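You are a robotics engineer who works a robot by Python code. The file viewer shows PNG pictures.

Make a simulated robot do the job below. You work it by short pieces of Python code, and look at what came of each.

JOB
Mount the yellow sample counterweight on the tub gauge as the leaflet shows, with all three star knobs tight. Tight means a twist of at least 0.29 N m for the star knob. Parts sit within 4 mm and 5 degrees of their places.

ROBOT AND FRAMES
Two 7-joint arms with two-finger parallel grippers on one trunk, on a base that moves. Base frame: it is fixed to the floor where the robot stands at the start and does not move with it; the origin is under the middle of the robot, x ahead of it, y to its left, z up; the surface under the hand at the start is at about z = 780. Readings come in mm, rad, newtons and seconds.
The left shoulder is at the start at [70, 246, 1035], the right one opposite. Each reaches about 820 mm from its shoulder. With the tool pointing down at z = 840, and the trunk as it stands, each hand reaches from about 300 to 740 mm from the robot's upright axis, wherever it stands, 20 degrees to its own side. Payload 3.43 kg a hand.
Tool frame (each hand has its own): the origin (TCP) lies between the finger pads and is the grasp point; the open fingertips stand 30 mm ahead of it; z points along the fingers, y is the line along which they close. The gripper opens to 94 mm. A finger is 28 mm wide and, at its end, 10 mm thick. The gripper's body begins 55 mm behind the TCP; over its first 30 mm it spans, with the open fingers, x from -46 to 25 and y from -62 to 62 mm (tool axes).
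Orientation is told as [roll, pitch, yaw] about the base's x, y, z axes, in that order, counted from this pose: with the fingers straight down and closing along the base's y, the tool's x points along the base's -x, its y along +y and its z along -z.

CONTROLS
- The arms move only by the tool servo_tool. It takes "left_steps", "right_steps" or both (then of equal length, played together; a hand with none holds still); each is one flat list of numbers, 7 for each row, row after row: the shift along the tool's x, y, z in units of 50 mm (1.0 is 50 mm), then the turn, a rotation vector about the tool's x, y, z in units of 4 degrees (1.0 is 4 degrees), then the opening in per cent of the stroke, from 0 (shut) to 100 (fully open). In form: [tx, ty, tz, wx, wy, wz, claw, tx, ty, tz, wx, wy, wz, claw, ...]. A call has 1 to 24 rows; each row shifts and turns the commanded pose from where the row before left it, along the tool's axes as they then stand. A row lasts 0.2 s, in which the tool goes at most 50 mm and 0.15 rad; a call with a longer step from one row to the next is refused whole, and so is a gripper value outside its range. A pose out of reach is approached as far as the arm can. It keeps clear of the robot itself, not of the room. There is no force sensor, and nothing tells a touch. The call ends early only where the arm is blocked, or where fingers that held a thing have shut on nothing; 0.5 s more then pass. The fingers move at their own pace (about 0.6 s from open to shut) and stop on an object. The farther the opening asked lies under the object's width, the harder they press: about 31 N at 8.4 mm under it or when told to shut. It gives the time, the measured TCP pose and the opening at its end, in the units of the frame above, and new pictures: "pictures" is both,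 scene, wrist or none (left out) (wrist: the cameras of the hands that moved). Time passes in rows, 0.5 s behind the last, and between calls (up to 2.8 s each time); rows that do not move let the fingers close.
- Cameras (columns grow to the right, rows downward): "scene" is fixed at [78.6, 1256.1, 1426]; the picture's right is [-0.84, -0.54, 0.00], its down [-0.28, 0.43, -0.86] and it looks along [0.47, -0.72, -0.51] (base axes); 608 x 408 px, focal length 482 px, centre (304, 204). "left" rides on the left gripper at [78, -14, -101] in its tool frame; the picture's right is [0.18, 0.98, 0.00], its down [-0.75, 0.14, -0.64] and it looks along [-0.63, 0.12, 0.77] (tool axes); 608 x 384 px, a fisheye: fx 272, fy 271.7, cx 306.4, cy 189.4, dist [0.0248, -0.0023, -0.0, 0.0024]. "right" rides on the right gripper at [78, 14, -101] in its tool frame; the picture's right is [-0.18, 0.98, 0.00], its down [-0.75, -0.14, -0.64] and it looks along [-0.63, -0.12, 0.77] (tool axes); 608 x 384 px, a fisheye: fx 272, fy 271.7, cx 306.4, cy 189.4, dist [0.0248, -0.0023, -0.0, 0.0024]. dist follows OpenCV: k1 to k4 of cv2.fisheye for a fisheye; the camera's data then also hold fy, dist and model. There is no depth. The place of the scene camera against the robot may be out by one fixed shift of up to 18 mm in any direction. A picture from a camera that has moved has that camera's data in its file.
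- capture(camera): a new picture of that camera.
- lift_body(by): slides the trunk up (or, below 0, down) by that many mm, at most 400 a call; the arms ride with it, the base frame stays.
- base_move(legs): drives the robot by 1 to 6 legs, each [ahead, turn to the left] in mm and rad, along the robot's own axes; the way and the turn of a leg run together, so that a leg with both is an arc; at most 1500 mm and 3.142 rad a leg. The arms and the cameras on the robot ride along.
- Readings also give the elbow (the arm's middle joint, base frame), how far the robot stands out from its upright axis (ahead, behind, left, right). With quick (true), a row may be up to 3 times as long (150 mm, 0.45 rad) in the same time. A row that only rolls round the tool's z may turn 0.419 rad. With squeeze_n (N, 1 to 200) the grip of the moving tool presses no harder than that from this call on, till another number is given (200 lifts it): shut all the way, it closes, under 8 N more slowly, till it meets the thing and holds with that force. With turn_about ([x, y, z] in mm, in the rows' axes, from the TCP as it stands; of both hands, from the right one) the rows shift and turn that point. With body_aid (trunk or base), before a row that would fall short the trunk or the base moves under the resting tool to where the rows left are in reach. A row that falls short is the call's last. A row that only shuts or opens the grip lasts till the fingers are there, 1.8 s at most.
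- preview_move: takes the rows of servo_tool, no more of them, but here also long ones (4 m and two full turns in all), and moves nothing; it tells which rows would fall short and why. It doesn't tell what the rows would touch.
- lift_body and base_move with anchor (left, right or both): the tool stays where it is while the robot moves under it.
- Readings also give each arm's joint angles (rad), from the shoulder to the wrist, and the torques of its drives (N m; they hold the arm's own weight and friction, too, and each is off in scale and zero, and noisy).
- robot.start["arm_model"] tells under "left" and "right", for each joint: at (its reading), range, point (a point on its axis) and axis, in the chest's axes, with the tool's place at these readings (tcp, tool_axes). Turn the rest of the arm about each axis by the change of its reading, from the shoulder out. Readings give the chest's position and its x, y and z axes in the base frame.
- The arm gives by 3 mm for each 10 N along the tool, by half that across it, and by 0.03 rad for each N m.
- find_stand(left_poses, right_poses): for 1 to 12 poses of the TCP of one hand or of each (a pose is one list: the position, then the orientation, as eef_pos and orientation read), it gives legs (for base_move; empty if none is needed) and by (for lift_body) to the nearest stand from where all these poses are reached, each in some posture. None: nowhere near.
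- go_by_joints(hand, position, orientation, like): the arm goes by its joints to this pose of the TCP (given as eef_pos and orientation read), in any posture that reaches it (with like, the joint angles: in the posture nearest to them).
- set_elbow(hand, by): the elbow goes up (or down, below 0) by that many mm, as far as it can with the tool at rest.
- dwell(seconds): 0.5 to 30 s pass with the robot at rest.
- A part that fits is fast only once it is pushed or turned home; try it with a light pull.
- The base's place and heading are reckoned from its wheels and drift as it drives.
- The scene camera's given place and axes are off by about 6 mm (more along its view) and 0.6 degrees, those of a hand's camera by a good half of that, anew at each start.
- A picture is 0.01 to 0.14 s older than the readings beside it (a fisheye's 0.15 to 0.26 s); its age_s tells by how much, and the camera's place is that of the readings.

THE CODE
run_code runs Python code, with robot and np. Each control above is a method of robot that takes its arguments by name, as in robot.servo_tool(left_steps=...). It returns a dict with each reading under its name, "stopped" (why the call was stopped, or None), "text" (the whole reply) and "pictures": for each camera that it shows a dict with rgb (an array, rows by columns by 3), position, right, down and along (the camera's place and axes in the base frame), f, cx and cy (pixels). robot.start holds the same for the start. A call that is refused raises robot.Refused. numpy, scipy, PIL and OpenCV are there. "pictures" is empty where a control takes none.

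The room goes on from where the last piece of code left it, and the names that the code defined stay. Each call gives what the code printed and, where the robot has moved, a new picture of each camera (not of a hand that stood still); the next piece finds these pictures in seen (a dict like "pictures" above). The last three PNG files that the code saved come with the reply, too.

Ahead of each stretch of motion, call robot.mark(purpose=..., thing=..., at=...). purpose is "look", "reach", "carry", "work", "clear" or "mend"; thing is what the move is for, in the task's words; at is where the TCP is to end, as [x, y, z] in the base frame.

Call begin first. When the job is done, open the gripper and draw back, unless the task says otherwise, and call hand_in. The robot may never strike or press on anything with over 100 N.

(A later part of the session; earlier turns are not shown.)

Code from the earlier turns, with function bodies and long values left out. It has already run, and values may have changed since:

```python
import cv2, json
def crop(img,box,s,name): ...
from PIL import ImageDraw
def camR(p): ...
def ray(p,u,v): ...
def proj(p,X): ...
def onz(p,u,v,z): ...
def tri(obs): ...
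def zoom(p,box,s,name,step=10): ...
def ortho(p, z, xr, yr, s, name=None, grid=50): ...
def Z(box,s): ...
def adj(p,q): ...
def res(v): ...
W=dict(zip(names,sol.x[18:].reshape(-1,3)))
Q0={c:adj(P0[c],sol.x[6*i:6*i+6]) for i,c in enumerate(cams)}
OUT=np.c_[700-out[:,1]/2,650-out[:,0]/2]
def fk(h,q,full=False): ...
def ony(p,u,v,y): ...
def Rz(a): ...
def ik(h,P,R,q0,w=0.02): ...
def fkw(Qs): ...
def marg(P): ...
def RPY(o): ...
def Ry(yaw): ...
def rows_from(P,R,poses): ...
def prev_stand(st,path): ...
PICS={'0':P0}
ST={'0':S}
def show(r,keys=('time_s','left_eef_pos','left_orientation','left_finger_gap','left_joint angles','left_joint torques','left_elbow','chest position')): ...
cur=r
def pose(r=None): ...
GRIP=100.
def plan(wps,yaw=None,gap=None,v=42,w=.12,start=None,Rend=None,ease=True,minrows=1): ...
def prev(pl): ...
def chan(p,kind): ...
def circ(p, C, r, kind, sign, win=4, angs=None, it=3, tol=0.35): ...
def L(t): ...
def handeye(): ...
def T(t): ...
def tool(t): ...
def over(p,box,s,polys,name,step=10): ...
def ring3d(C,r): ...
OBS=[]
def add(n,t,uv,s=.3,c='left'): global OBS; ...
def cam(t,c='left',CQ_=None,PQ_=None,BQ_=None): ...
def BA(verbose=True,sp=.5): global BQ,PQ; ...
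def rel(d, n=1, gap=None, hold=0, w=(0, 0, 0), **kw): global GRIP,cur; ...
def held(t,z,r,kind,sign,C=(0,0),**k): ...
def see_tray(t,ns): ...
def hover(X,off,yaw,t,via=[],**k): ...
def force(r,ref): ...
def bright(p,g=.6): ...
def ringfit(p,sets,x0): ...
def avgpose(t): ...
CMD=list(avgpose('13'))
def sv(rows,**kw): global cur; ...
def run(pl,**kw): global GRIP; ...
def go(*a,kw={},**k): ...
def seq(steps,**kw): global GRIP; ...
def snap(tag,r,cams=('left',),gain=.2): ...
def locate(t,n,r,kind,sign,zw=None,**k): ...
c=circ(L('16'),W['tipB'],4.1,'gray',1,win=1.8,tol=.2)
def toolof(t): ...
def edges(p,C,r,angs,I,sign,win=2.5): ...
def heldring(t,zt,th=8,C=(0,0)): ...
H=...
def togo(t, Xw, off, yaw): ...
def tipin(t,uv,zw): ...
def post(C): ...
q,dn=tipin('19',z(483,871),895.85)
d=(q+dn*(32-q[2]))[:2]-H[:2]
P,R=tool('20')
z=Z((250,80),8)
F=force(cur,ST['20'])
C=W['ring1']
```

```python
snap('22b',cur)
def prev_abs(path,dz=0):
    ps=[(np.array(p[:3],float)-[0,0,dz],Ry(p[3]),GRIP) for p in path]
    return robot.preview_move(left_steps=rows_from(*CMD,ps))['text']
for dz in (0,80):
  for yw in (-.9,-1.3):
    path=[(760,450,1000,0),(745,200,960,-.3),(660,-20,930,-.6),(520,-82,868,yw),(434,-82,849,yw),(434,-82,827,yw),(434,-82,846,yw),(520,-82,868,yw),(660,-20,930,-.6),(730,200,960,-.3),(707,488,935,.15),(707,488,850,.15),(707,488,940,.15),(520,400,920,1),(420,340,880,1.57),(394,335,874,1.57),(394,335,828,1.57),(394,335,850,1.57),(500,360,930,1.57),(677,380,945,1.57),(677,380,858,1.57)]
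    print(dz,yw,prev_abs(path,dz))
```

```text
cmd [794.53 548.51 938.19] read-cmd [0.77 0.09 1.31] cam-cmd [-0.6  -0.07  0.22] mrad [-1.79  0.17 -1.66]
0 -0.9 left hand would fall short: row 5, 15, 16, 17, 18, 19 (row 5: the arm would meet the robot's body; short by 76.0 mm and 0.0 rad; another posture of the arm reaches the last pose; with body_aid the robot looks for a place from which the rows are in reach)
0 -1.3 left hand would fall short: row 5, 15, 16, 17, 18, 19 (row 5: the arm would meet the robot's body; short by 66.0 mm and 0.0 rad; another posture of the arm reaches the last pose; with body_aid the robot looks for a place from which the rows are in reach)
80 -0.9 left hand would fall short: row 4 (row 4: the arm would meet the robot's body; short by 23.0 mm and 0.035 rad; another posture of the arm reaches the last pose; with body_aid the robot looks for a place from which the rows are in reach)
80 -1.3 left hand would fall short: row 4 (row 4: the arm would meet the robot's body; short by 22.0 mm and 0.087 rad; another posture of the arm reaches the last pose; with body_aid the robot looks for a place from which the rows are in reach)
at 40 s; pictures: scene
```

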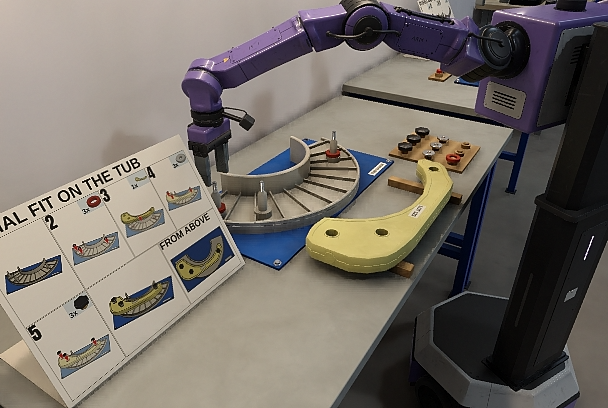

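```python
C=W['ring1']
cands={'a':[(745,200,975),(660,-20,930),(520,-82,875),(C[0],C[1],850)],
'b':[(720,200,975),(620,-60,930),(500,-110,875),(C[0],C[1],850)],
'c':[(680,300,965),(600,80,900),(500,-50,865),(C[0],C[1],850)],
'd':[(780,200,985),(700,-60,930),(520,-130,875),(C[0],C[1],850)]}
for dz in (0,80):
  for k,wp in cands.items():
    (P,R),ps=plan(wp,yaw=-.9,gap=62,v=48,start=(CMD[0]+[0,0,dz],CMD[1]))
    ps=ps+[(np.array([C[0],C[1],827]),Ry(-.9),60)]
    print(dz,k,len(ps),robot.preview_move(left_steps=rows_from(P,R,ps))['text'])
```

```text
0 a 20 left hand would fall short: row 18 (row 18: the arm would meet the robot's body; short by 35.0 mm and 0.052 rad; another posture of the arm reaches the last pose; with body_aid the robot looks for a place from which the rows are in reach)
0 b 21 left hand would fall short: row 18 (row 18: the arm would meet the robot's body; short by 11.0 mm and 0.017 rad; another posture of the arm reaches the last pose; with body_aid the robot looks for a place from which the rows are in reach)
0 c 18 left hand would fall short: row 15 (row 15: the arm would meet the robot's body; short by 11.0 mm and 0.017 rad; another posture of the arm reaches the last pose; with body_aid the robot looks for a place from which the rows are in reach)
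0 d 22 left hand would fall short: row 19 (row 19: the arm would meet the robot's body; short by 10.0 mm and 0.017 rad; another posture of the arm reaches the last pose; with body_aid the robot looks for a place from which the rows are in reach)
80 a 20 left hand would fall short: row 17 (row 17: the arm would meet the robot's body; short by 45.0 mm and 0.052 rad; another posture of the arm reaches the last pose; with body_aid the robot looks for a place from which the rows are in reach)
80 b 21 left hand would fall short: row 18 (row 18: the arm would meet the robot's body; short by 45.0 mm and 0.052 rad; another posture of the arm reaches the last pose; with body_aid the robot looks for a place from which the rows are in reach)
80 c 18 every row is in reach
80 d 22 left hand would fall short: row 19 (row 19: the arm would meet the robot's body; short by 46.0 mm and 0.052 rad; another posture of the arm reaches the last pose; with body_aid the robot looks for a place from which the rows are in reach)
at 40 s; pictures: scene
```

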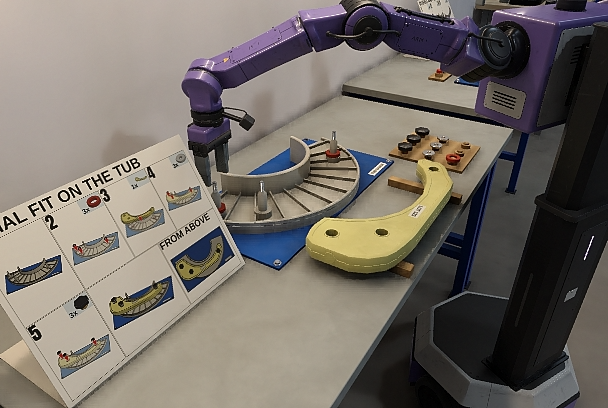

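```python
robot.mark(purpose='reach',thing='third red ring',at=[434,-82.2,828])
cur=robot.lift_body(by=80); show(cur); CMD[0]=CMD[0]+[0,0,80]
snap('22c',cur,('left','scene'))
go(cands['c'],yaw=-.9,gap=62,v=48)
snap('23',cur)
c=locate('23','ring1',11.6,'R',-1); add('ring1','23',c['uv'])
over(L('22c'),(230,0,608,300),4,post(W['tipC'])+post(W['tipB']),'a.png')
```

```text
stopped: None | time_s: 41.2 | eef_pos: [795.5, 549.5, 1018.9] | orientation: [-0.008, -0.001, 0.15] | finger_gap: 60.4 | joint angles: [2.534, 1.115, -0.703, 0.817, 0.173, -1.351, -0.138] | joint torques: [6.9, -16.72, 0.44, -7.04, 0.14, 0.06, -0.05] | elbow: [552.9, 349.7, 1322.8] | chest position: [184.5, -42.9, 1244.0]
cmd [ 794.55  548.51 1018.34] read-cmd [0.95 0.99 0.56] cam-cmd [-1.5   0.78  0.74] mrad [-1.97 -0.56 -0.88]
stopped: None | time_s: 46.2 | eef_pos: [432.9, -81.7, 849.8] | orientation: [-0.001, 0.006, -0.895] | finger_gap: 60.4 | joint angles: [2.012, -0.157, 0.55, 2.286, 0.974, 0.559, -1.248] | joint torques: [9.94, 2.7, 2.53, 0.4, -0.03, -0.06, 0.03] | elbow: [569.2, -29.0, 1343.6] | chest position: [184.3, -43.1, 1243.7]
cmd [433.74 -82.27 850.  ] read-cmd [-0.84  0.57 -0.2 ] cam-cmd [-0.47 -0.5   0.43] mrad [4.31 4.02 5.5 ]
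ring1 in tool [-0.65 -2.28 43.02] expected [-0.57  0.38 43.02] r 11.36 0.18 72
at 46 s; pictures: scene, right, left, a.png
```

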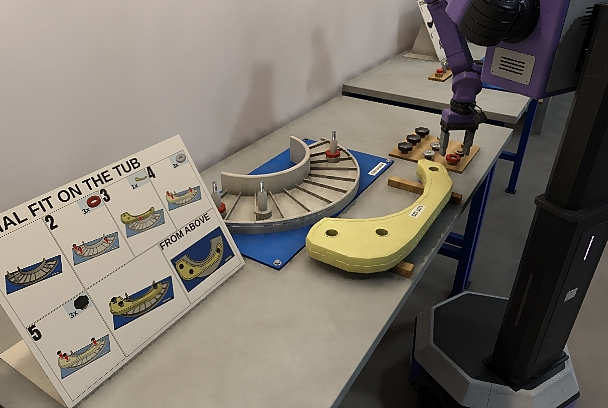

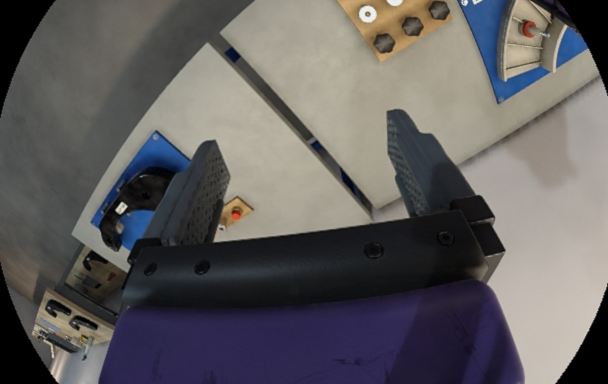

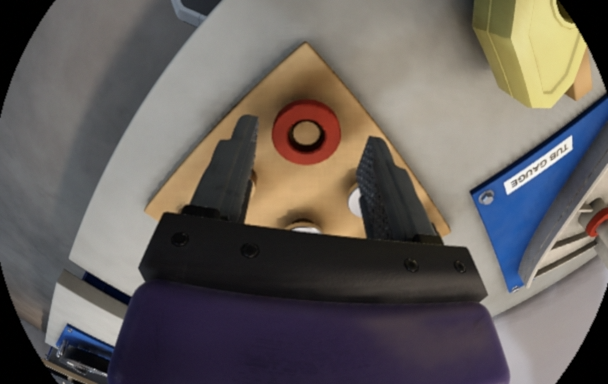

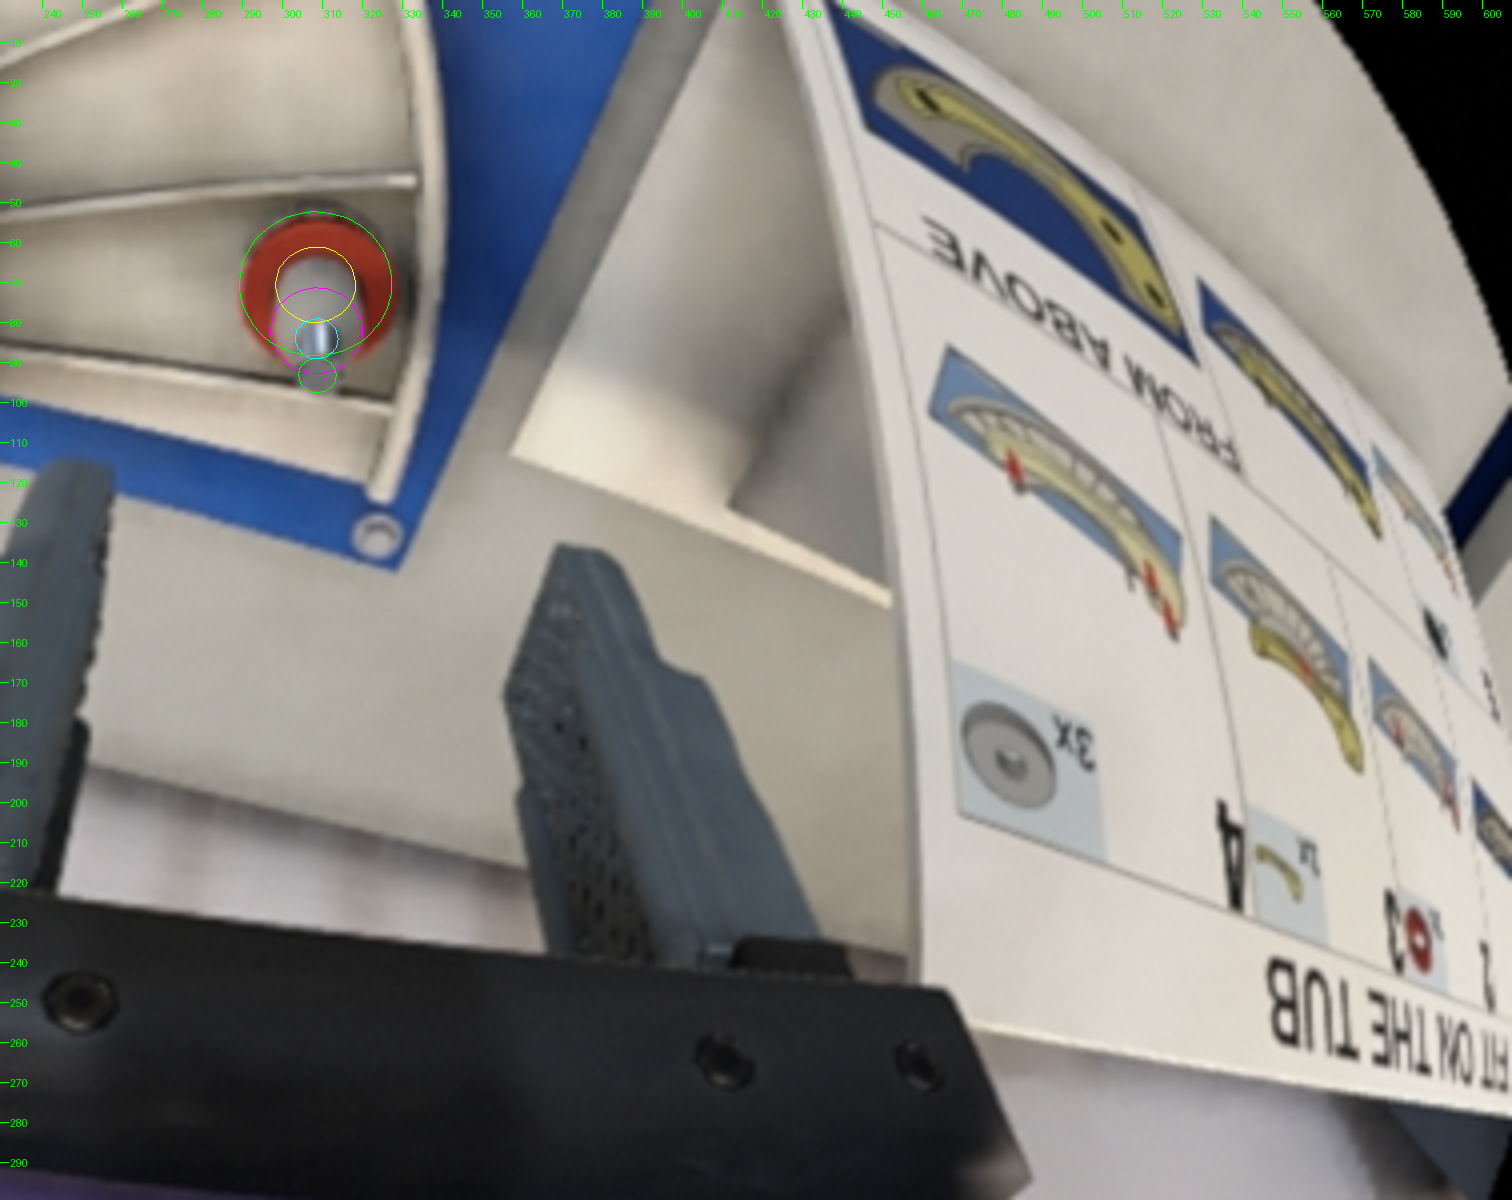

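```python
OBS=[o for o in OBS if o[1]!='23']
seq([(-.65,-2.5,12),(0,0,10.5),(0,0,0,0,0)])
snap('24',cur)
P,R=avgpose('24'); zt=(2*P[2]+CMD[0][2])/3-806.96; print(zt)
c=held('24',zt,11.5,'R',-1,win=3)
P=CMD[0]; B=W['tipB']
pl=plan([P+[0,0,20],(490,-55,872),(590,100,915),(680,380,948),B+[-2,-18,44],B+[0,0,36]],yaw=.15,v=48); print(prev(pl))
```

```text
stopped: None | time_s: 47.8 | eef_pos: [432.5, -83.3, 829.9] | orientation: [-0.001, 0.004, -0.901] | finger_gap: 40.4 | joint angles: [1.934, -0.178, 0.52, 2.229, 0.906, 0.571, -1.215] | joint torques: [10.86, 1.33, 2.8, 0.83, 0.16, -0.07, 0.0] | elbow: [573.9, -36.6, 1321.2] | chest position: [184.1, -43.3, 1243.7]
cmd [432.04 -84.3  827.52] read-cmd [0.46 1.   2.38] cam-cmd [-0.05  1.67  2.  ] mrad [ 1.62  3.48 -1.6 ]
22.168495536314367
held [-2.72  0.69 22.17] 12.12 0.29 72
every row is in reach
at 48 s; pictures: scene, left
```

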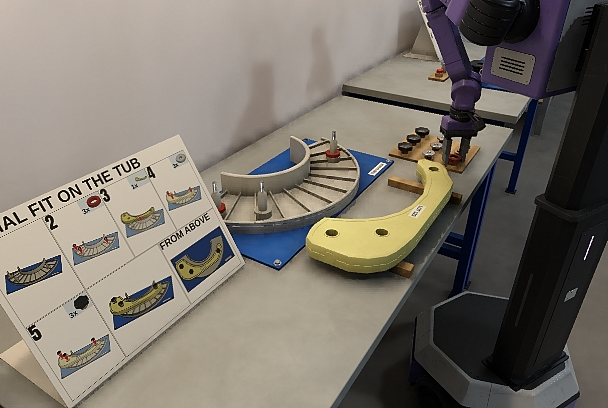

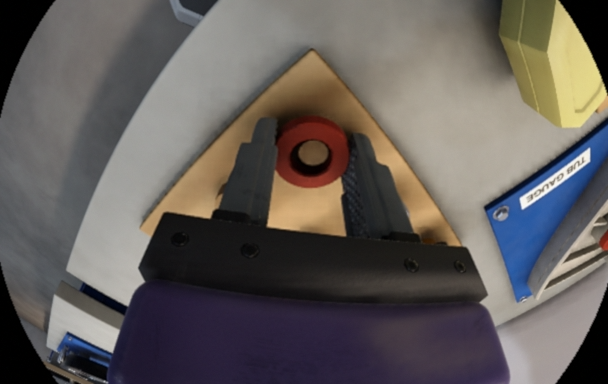

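```python
robot.mark(purpose='carry',thing='third red ring onto the near left post',at=[707,488,851])
Pt=B-Ry(.15)@np.array([-2,.3,37])
go([P+[0,0,20],(490,-55,872),(590,100,915),(680,380,948),Pt+[-2,-18,8],Pt],yaw=.15,v=48)
snap('25',cur,('left','scene'))
H=heldring('25',22.2,C=(-2,.3))
over(bright(L('25')),(250,60,380,200),8,post(W['tipB']),'a.png')
P,R=tool('25'); print(R.T@(B-P))
```

```text
stopped: None | time_s: 51.7 | eef_pos: [706.6, 486.7, 933.3] | orientation: [-0.002, -0.002, 0.151] | finger_gap: 40.4 | joint angles: [2.169, 0.717, -1.018, 1.478, 1.045, -0.916, -0.867] | joint torques: [7.23, -8.75, -4.3, -4.62, 0.15, 0.03, -0.09] | elbow: [609.2, 252.0, 1347.7] | chest position: [184.2, -43.4, 1244.4]
cmd [705.31 487.48 932.89] read-cmd [ 1.29 -0.78  0.41] cam-cmd [-1.34 -1.04  2.24] mrad [-0.43 -2.07  1.88]
held ring [-1.87  0.47 21.22 11.67] z 22.2 0.1
[-3.41  1.1  39.25]
at 52 s; pictures: scene, left, a.png
```

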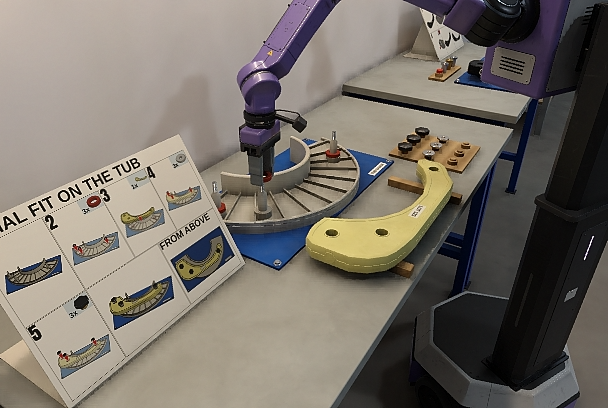

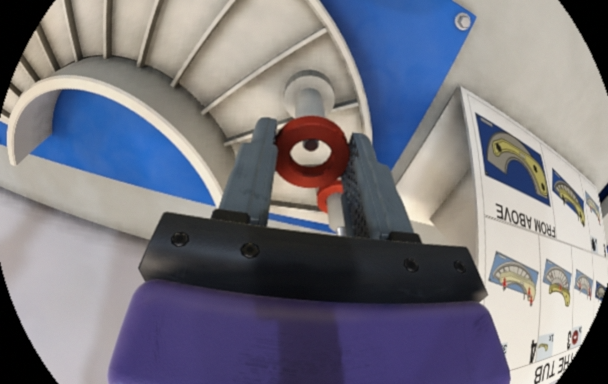

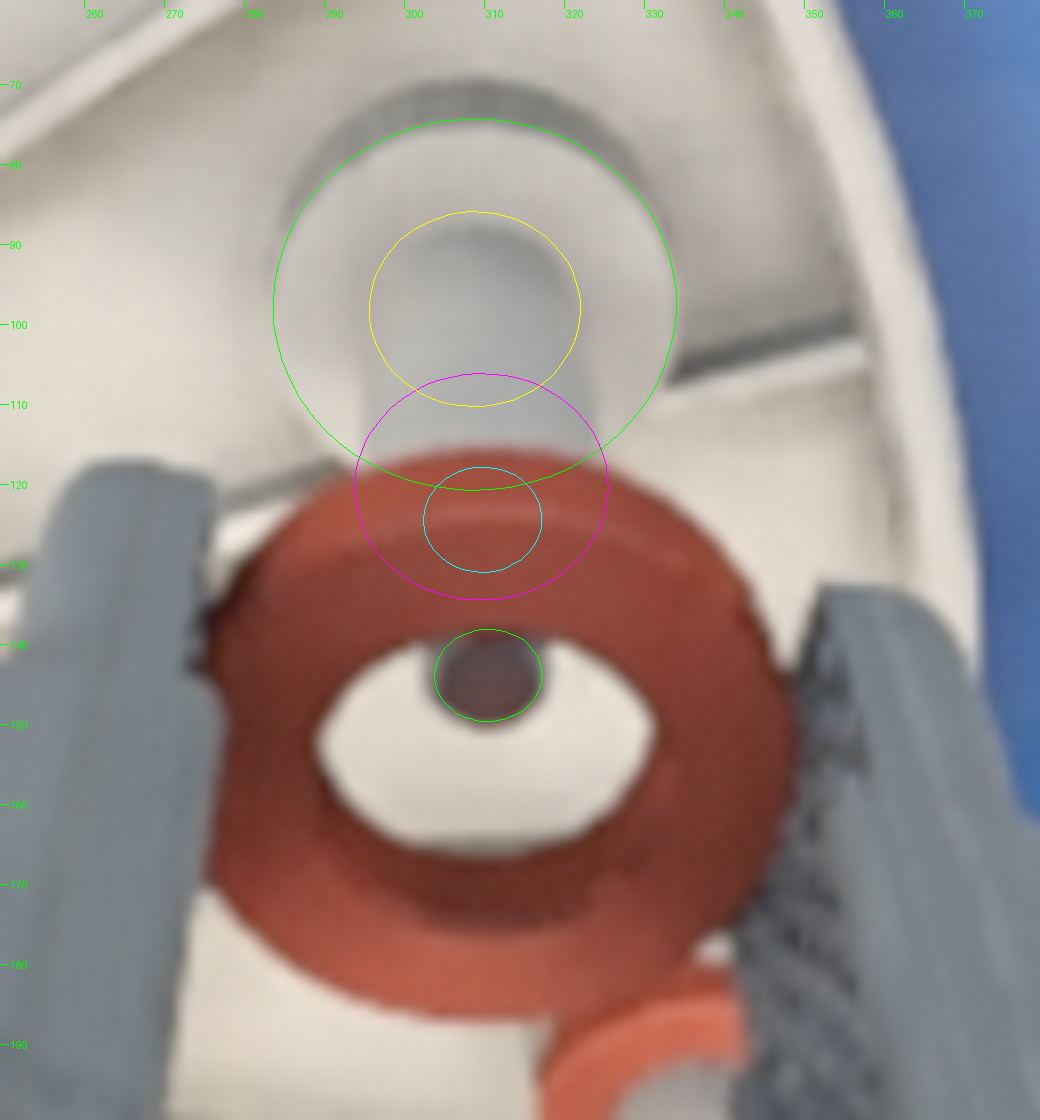

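```python
H=heldring('25',21.3,C=(-2,.3))
z=Z((250,60),8); add('tipB','25',z(486,681),.4); add('baseB','25',z(476,310),.6)
q,dn=tipin('25',z(486,681),895.85); d=(q+dn*(24-q[2]))[:2]-H[:2]; print(q,d)
seq([(d[0],d[1],16),(0,0,16)])
snap('26',cur)
over(bright(L('26')),(250,70,380,210),8,post(W['tipB']),'a.png')
P,R=tool('26'); print(R.T@(B-P))
```

```text
held ring [-1.31  0.33 21.06 11.6 ] z 21.3 0.1
[-3.35  0.9  38.37] [-2.07  0.56]
stopped: None | time_s: 52.7 | eef_pos: [708.3, 488.3, 903.1] | orientation: [0.0, -0.003, 0.151] | finger_gap: 40.4 | joint angles: [2.098, 0.775, -0.935, 1.424, 1.031, -0.864, -0.873] | joint torques: [7.24, -7.5, -4.21, -4.93, 0.04, 0.1, 0.01] | elbow: [611.8, 264.1, 1322.1] | chest position: [184.0, -43.1, 1244.4]
cmd [707.29 488.15 901.15] read-cmd [1.01 0.15 1.95] cam-cmd [0.05 0.5  0.95] mrad [ 0.29 -2.67  0.83]
[ 0.2  -0.55  6.21]
at 53 s; pictures: scene, left, a.png
```

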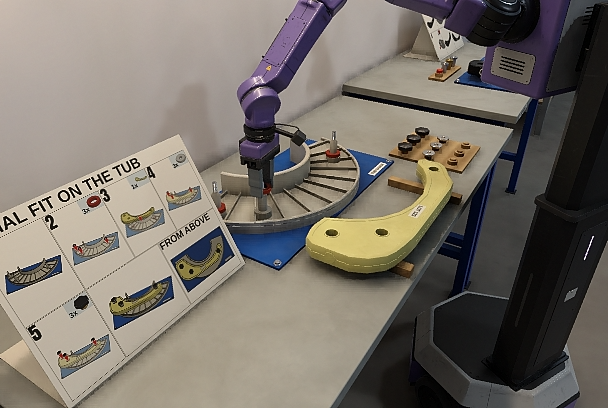

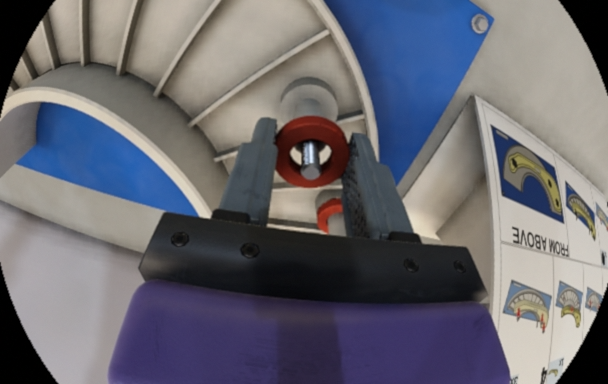

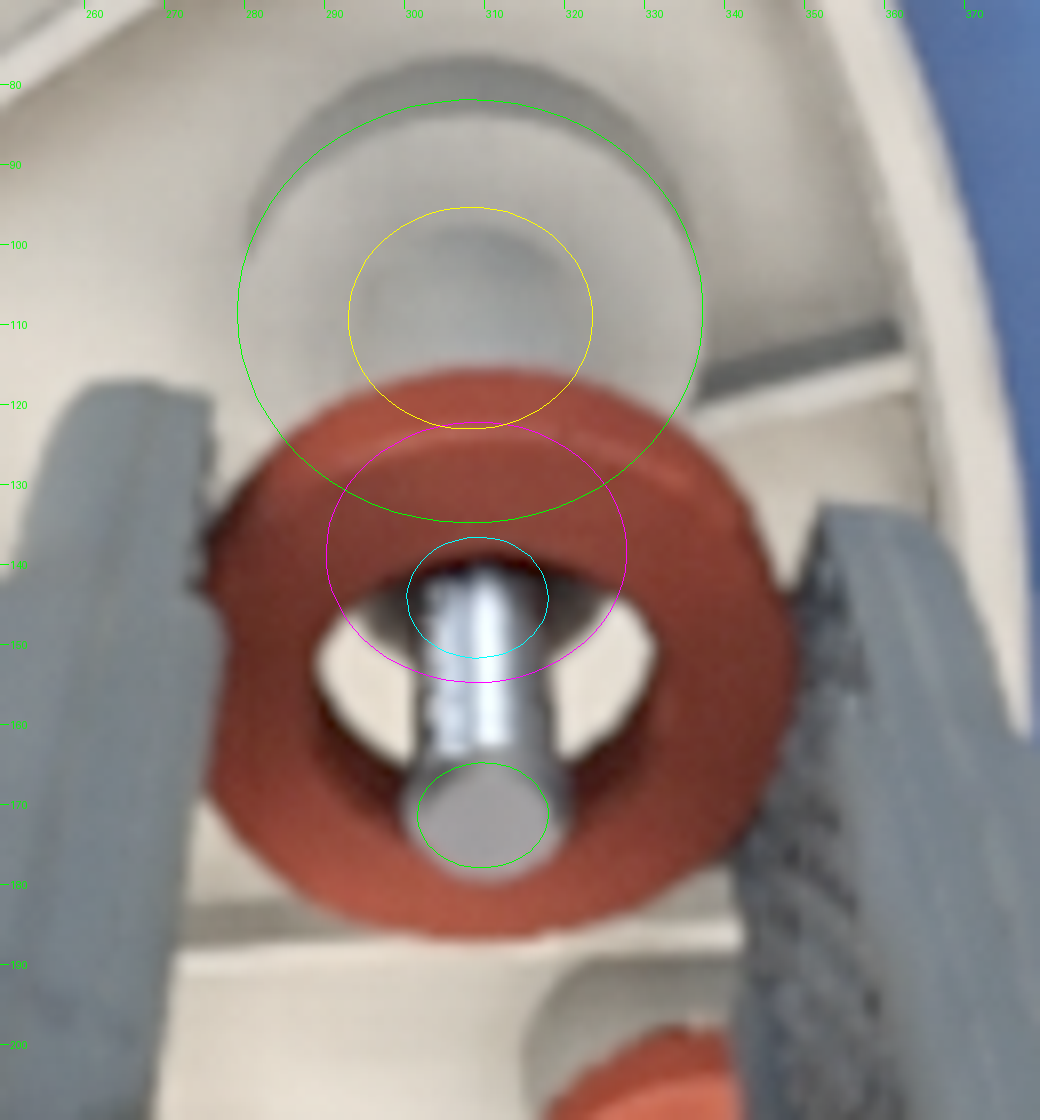

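```python
z=Z((250,70),8); add('tipB','26',z(487,828),.4); add('baseB','26',z(470,332),.6)
q,dn=tipin('26',z(487,828),895.85); d=(q+dn*(32-q[2]))[:2]-H[:2]; print(q,d)
seq([(d[0],d[1],8),(0,0,6),(0,0,6)])
snap('27',cur); H2=heldring('27',21.3,C=H[:2]); F=force(cur,ST['26']); print(F)
if F[2]<9 and np.linalg.norm(H2-H)<.7:
    seq([(0,0,11),(0,0,11),(0,0,8),(0,0,0,0,60)])
    snap('28',cur,('left','scene')); print(force(cur,ST['26']))
    over(bright(L('28')),(250,90,380,250),7,post(W['tipB']),'a.png')
else: over(bright(L('27')),(250,90,380,250),7,post(W['tipB']),'a.png')
```

```text
[-1.02 -0.04  6.75] [ 0.37 -0.37]
stopped: None | time_s: 53.8 | eef_pos: [707.4, 488.1, 882.0] | orientation: [-0.002, -0.003, 0.151] | finger_gap: 40.4 | joint angles: [2.047, 0.817, -0.876, 1.389, 1.021, -0.829, -0.883] | joint torques: [6.44, -6.4, -4.21, -2.96, -0.16, -0.15, -0.04] | elbow: [611.8, 272.8, 1309.7] | chest position: [184.3, -43.2, 1244.4]
cmd [707.11 487.8  881.44] read-cmd [0.29 0.3  0.56] cam-cmd [-1.68 -0.05  1.17] mrad [-0.32 -1.53  0.05]
held ring [-1.33  0.42 21.1  11.24] z 21.3 0.1
[ 3.17  5.23  0.25 -0.75  0.39  0.05]
stopped: None | time_s: 55.3 | eef_pos: [709.1, 488.1, 853.2] | orientation: [-0.001, 0.003, 0.153] | finger_gap: 60.5 | joint angles: [1.946, 0.867, -0.775, 1.318, 0.998, -0.798, -0.866] | joint torques: [8.42, -6.21, -4.13, -4.09, 0.03, 0.05, -0.08] | elbow: [613.1, 280.0, 1287.5] | chest position: [184.1, -43.1, 1244.3]
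cmd [707.   487.82 851.61] read-cmd [2.1  0.28 1.59] cam-cmd [-0.16 -1.17  0.64] mrad [-1.78  3.01  1.8 ]
[ 5.36  4.83 -3.89 -0.68  2.36  0.3 ]
at 55 s; pictures: scene, left, a.png
```

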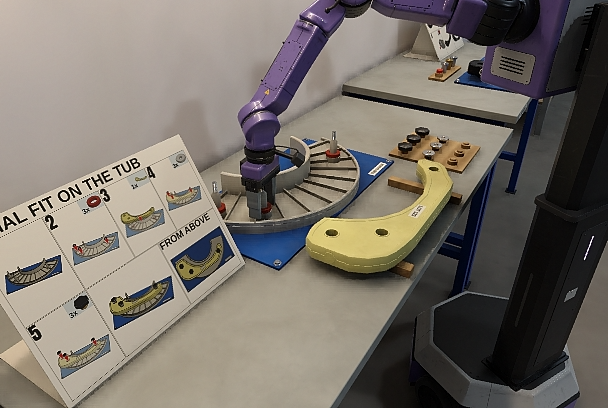

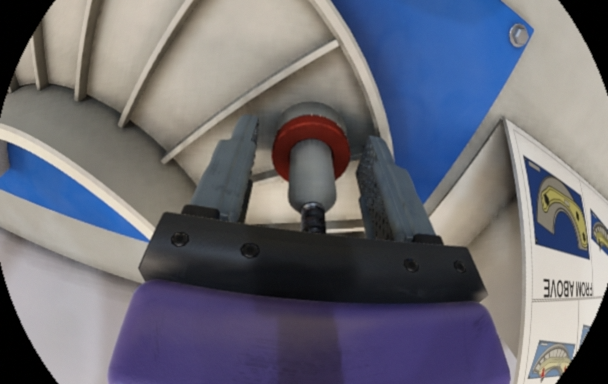

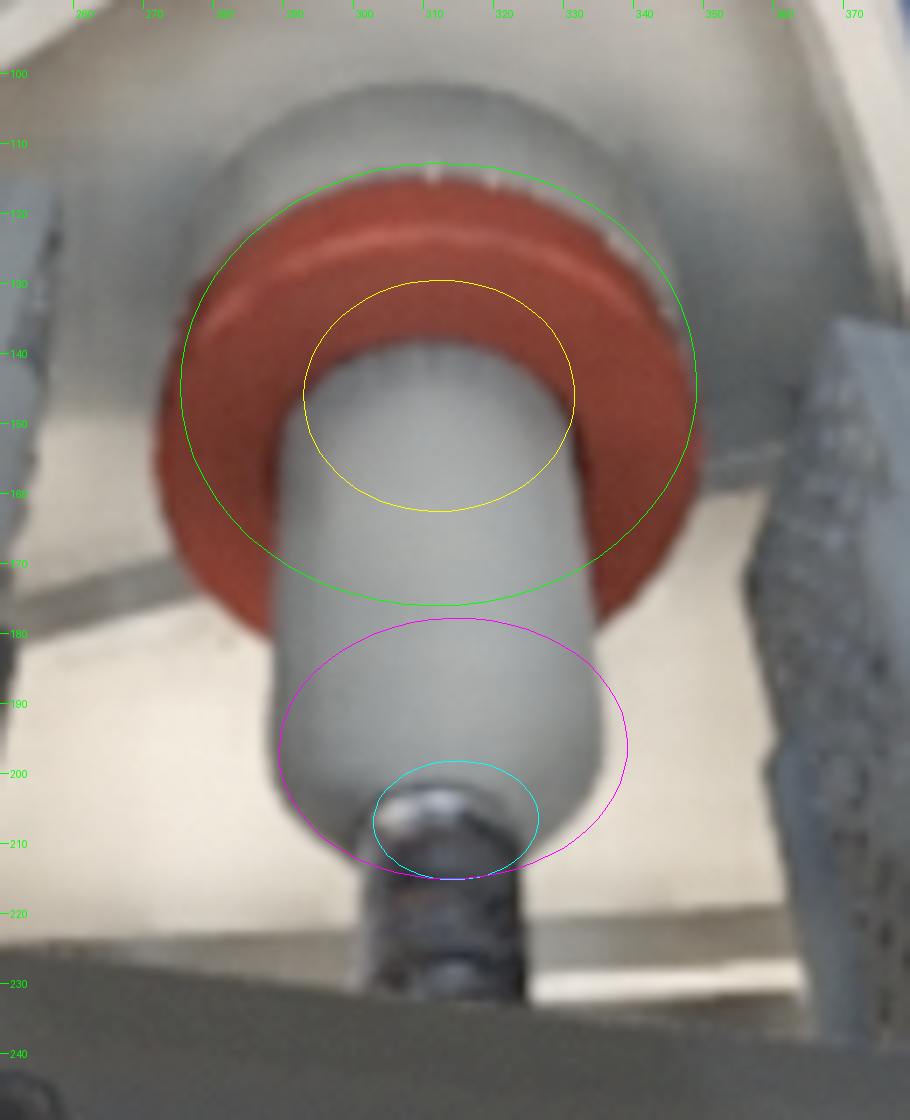

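```python
BA(sp=.9)
p=cam('0')
# old outline -> pixels -> present frame
uv=proj(Q0['left'],np.c_[OUT,np.full(len(OUT),833.55)]); OL=np.array([onz(p,*a,W['hA'][2]) for a in uv])
m_=cv2.moments(OL[:,:2].astype(np.float32)); A=m_['m00']; c=np.array([m_['m10'],m_['m01']])
for n in ('hA','hB','hC'): c-=531*W[n][:2]; A-=531
print('area',A,'com',c/A)
im=ortho(p,W['hA'][2],(340,500),(230,480),6,None,20); d=ImageDraw.Draw(im); x,y=c/A; d.ellipse([(480-y)*6-6,(500-x)*6-6,(480-y)*6+6,(500-x)*6+6],fill=(255,0,0)); im.save('a.png')
zoom(PICS['24']['left'],(470,0,608,140),8,'b.png')
```

```text
cost 60.8 n 223 left [-1.78  0.05 -1.35 -0.14  0.28  0.04] base [ 2.56  1.56 -0.34]
baseA [720.23 133.31 820.66] | baseB [707.57 488.13 820.68] | baseC [795.23 549.57 820.68] | hA [437.63  88.29 838.32] | hB [424.6  443.2  838.35] | hC [512.27 504.6  838.34] | knob1 [582.61 -74.88 810.72] | knob2 [ 584.46 -149.75  810.72] | knob3 [ 584.7  -225.85  810.72] | ring1 [433.77 -82.24 807.06] | ring2 [ 434.93 -152.6   807.06] | ring3 [ 436.48 -223.09  807.08] | scr1 [599.89   3.58 786.35] | scr2 [588.3  596.58 786.36] | shA [720.22 133.28 869.25] | tc1 [393.42 -48.1  785.29] | tc2 [ 397.66 -257.82  785.35] | tc3 [621.75 -43.85 785.3 ] | tipA [720.26 133.35 896.  ] | tipB [707.57 488.14 896.02] | tipC [795.23 549.55 895.99] | wall [862.93 451.09 860.61] | wash1 [508.92 -81.05 803.87] | wash2 [ 510.1  -151.28  803.84] | wash3 [ 511.26 -221.56  803.82] | wc [556.2  457.94 838.2 ] | 
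  big ('tipA', '1', 'left') [-0.47  1.84]
area 46927.76539836946 com [432.5  353.16]
at 55 s; pictures: a.png, b.png
```

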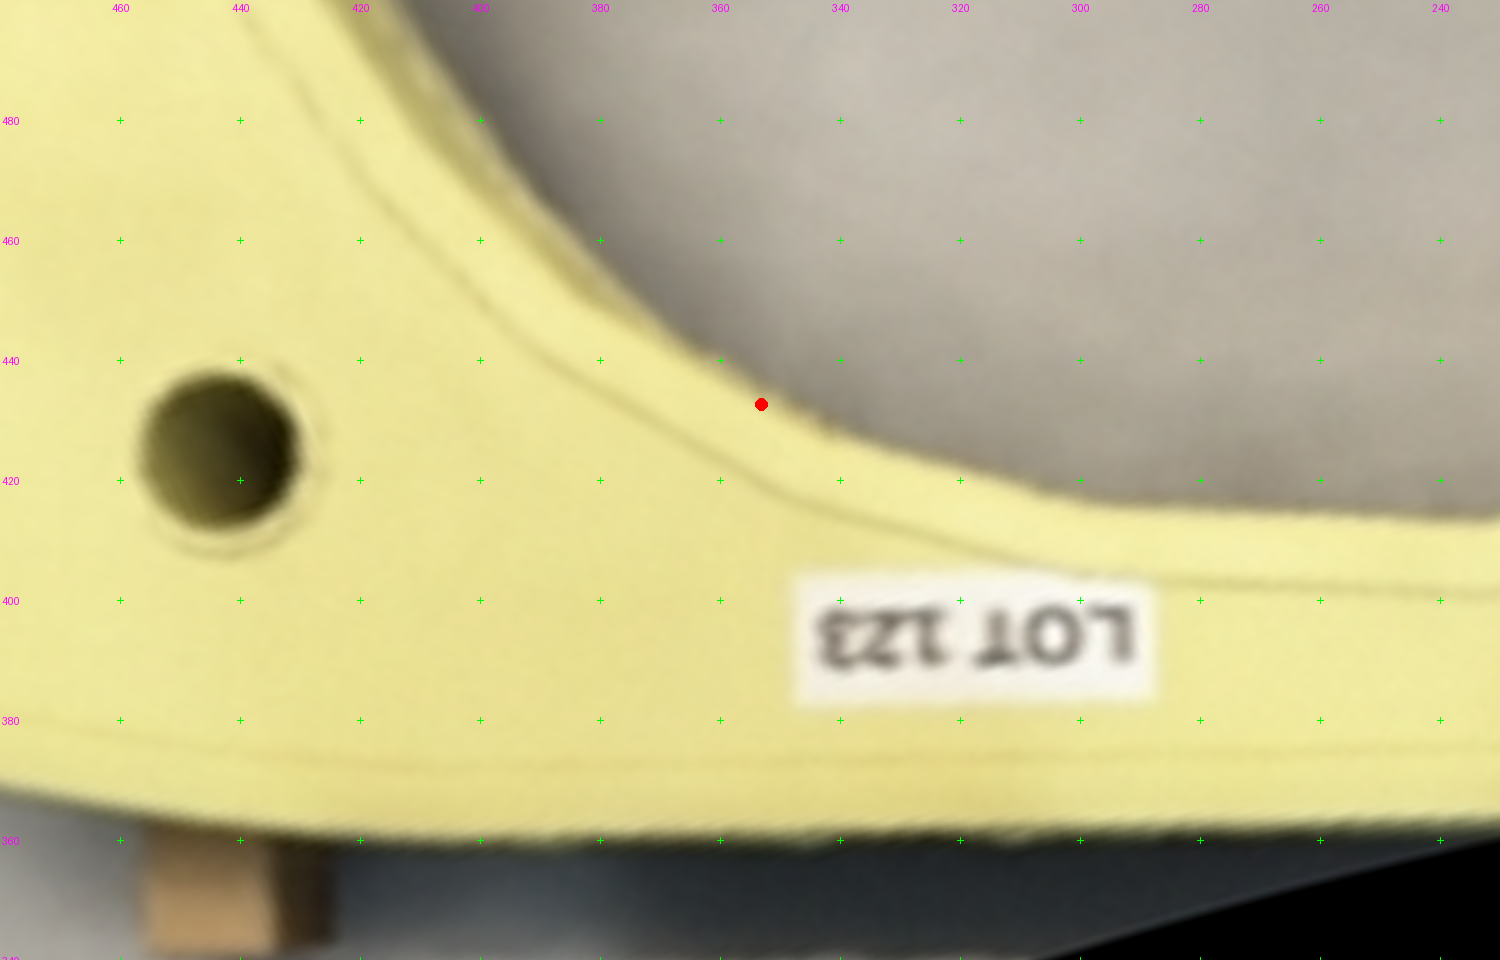

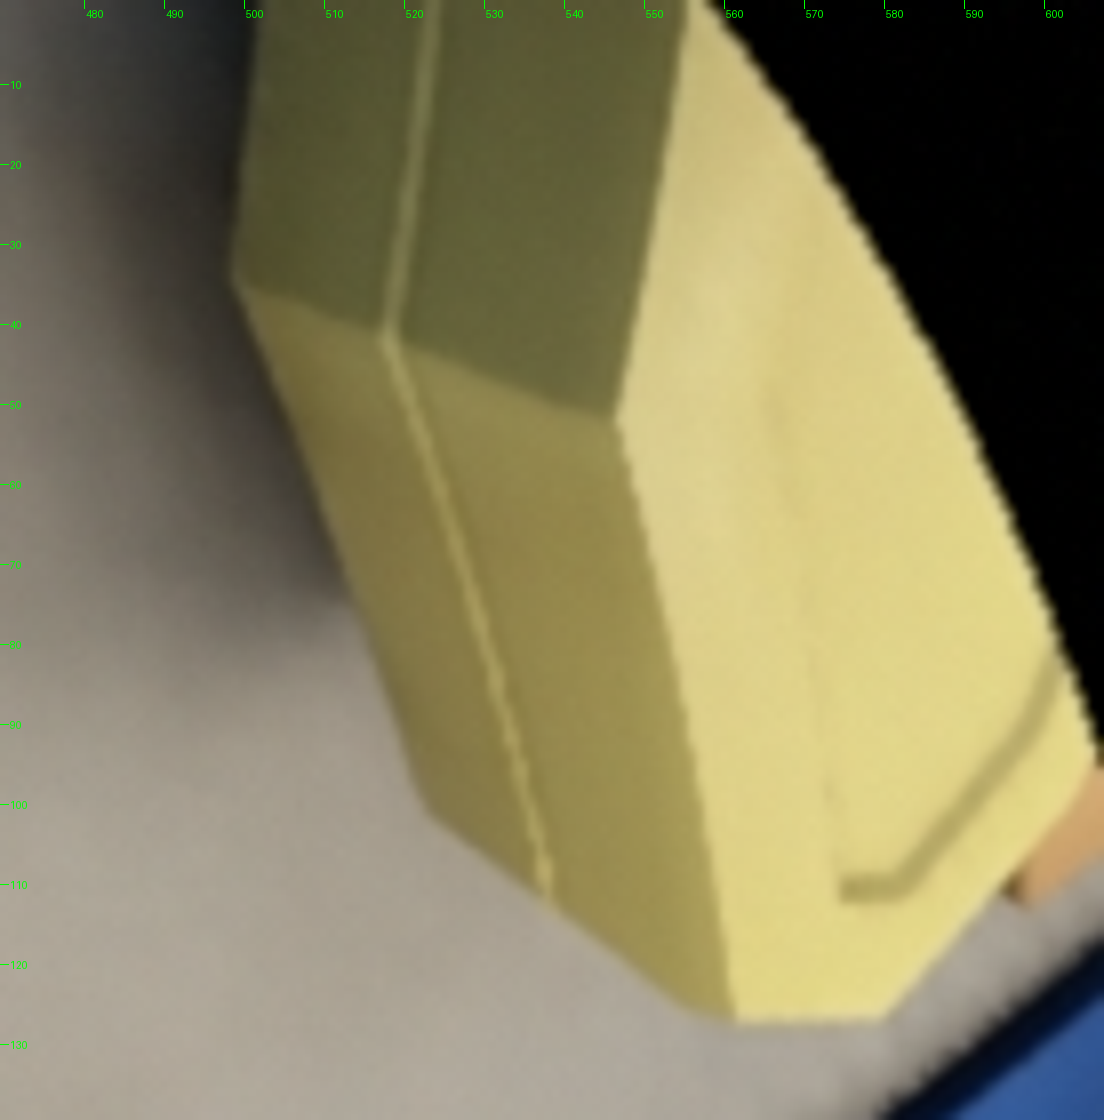

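```python
HW=np.array([W[n][:2] for n in('hA','hB','hC')]); TW=np.array([W[n][:2] for n in('tipA','tipB','tipC')])
def rigid(A,B):
    a=A-A.mean(0);b=B-B.mean(0); th=np.arctan2((a[:,0]*b[:,1]-a[:,1]*b[:,0]).sum(),(a*b).sum()); R=Rz(th)[:2,:2]; t=B.mean(0)-R@A.mean(0); return th,R,t,A@R.T+t-B
th,R2,t2,e=rigid(HW,TW); print(np.degrees(th),t2,e)
G=np.array([393.6,344.9]); yawW=np.radians(78)
im=ortho(cam('25'),860.6,(620,900),(150,620),3.2,None,20); d=ImageDraw.Draw(im)
f=lambda X:[((620-y)*3.2,(900-x)*3.2) for x,y in X]
d.line(f(np.vstack([OL,OL[:1]])[:,:2]@R2.T+t2),fill=(255,255,0))
Rg=Ry(yawW)[:2,:2]
for s in(1,-1):
    d.line(f((np.array([(14,s*41),(14,s*58),(-14,s*58),(-14,s*41),(14,s*41)])@Rg.T+G)@R2.T+t2),fill=(255,0,0))
im.save('a.png')
p=T('4'); z=Z((190,70),6)
def onx(p,uv,x): dd=ray(p,*uv); return p['position']+dd*(x-p['position'][0])/dd[0]
for a in [(1185,430),(1250,570),(1315,600),(1490,960),(275,290),(228,410),(160,420),(0,740)]: print(onx(p,z(*a),14))
```

```text
-0.04899844668532493 [282.56  45.37] [[ 0.01 -0.06]
 [-0.04  0.07]
 [ 0.03 -0.01]]
[14.   40.73 27.06]
[14.   40.58  4.36]
[14.   45.81  1.65]
[ 14.    46.6  -37.35]
[ 14.   -41.77  24.41]
[ 14.   -40.89   3.66]
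[ 14.   -45.46   1.  ]
[ 14.   -45.55 -35.05]
at 55 s; pictures: a.png
```

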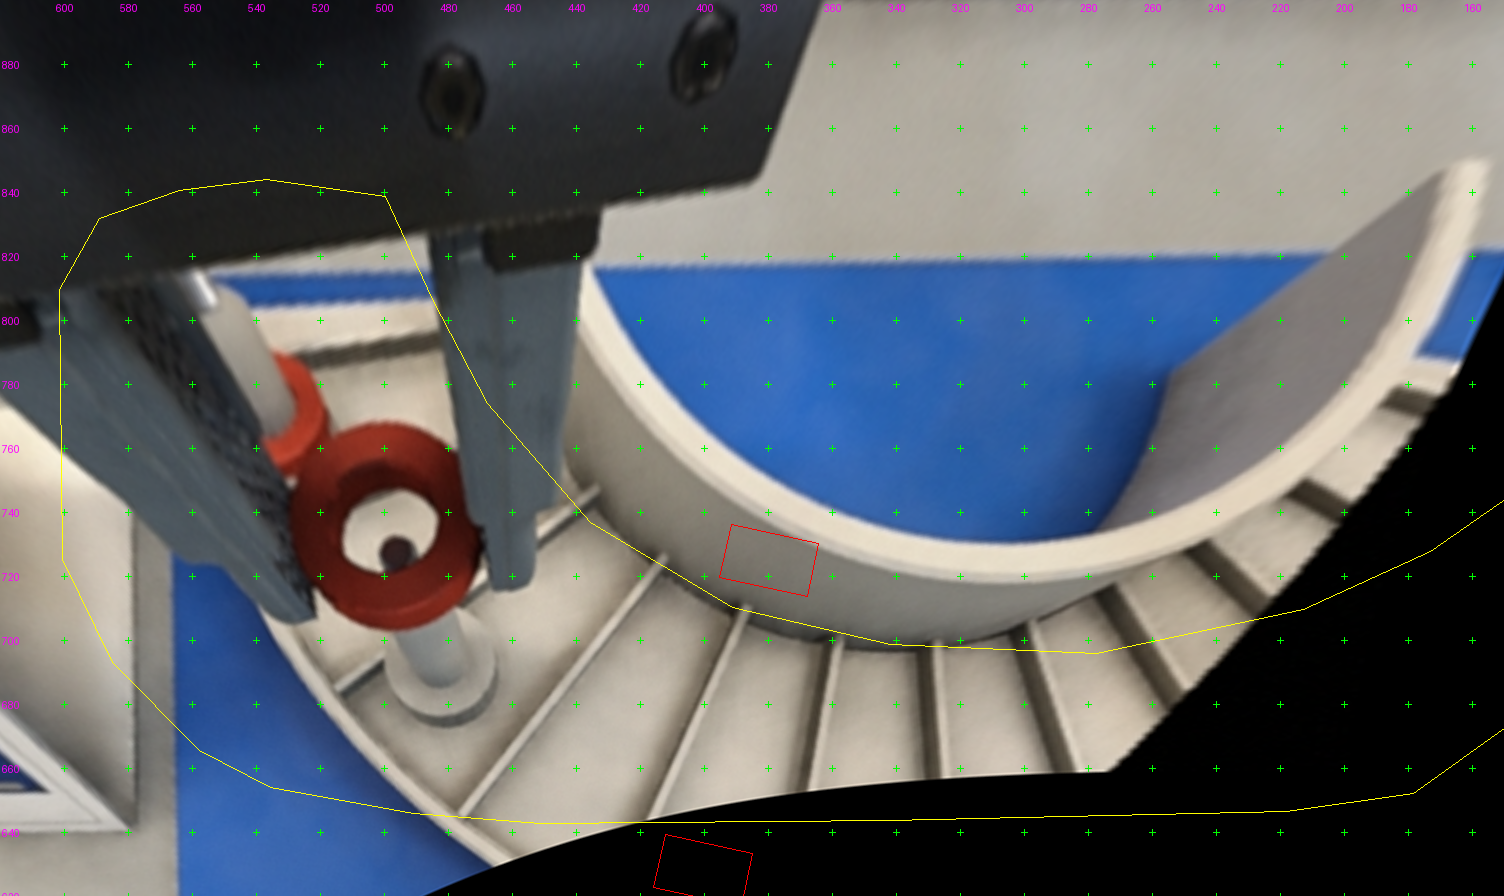

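```python
robot.mark(purpose='clear',thing='red ring on the near left post',at=[707,488,935])
go([CMD[0]+[0,0,83]],v=45)
robot.mark(purpose='reach',thing='yellow sample counterweight',at=[393.6,344.9,833])
pl=plan([(660,470,945),(520,405,915),(420,355,884),(G[0],G[1],876)],yaw=yawW,gap=94,v=42,w=.14); print(prev(pl))
(P,R),ps=pl
ex=[((*G,833),Ry(yawW),100),((*G,855),Ry(yawW),100),((480,362,925),Ry(yawW),100),((560,375,950),Ry(yawW),100),((676,390,945),Ry(yawW),100),((676,390,863),Ry(yawW),100)]
t=robot.preview_move(left_steps=rows_from(P,R,ps+ex))['text']; print(t)
if 'every row' in t:
    run(pl); snap('29',cur,('left','scene'))
    lab=[W['lab1'],W['lab2'],W['lab2']+W['lab3']-W['lab1'],W['lab3'],W['lab1']]
    def dense(X,n=8): X=np.array(X); return np.vstack([np.linspace(a,b,n) for a,b in zip(X[:-1],X[1:])])
    OLc=dense(np.vstack([OL,OL[:1]]))
    over(L('29'),(0,0,608,384),2.5,[OLc,dense(lab)],'a.png',20)
```

```text
stopped: None | time_s: 56.4 | eef_pos: [707.9, 487.6, 935.6] | orientation: [-0.001, -0.002, 0.149] | finger_gap: 60.5 | joint angles: [2.175, 0.714, -1.019, 1.477, 1.038, -0.918, -0.86] | joint torques: [7.93, -9.82, -4.92, -4.63, -0.02, -0.09, 0.0] | elbow: [610.2, 256.8, 1345.3] | chest position: [185.0, -42.5, 1244.8]
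every row is in reach
every row is in reach
stopped: None | time_s: 59.1 | eef_pos: [394.0, 344.4, 875.4] | orientation: [0.004, -0.003, 1.36] | finger_gap: 94.0 | joint angles: [2.519, 0.941, -1.346, 2.45, 2.337, -0.618, -1.693] | joint torques: [0.28, -8.3, -3.11, 1.5, 0.12, 0.0, -0.03] | elbow: [551.1, 329.8, 1362.9] | chest position: [185.2, -43.0, 1244.4]
cmd [393.08 344.44 875.67] read-cmd [ 0.92 -0.04 -0.27] cam-cmd [-0.91 -1.3  -1.36] mrad [ 3.19  2.35 -3.42]
at 59 s; pictures: scene, left, a.png
```

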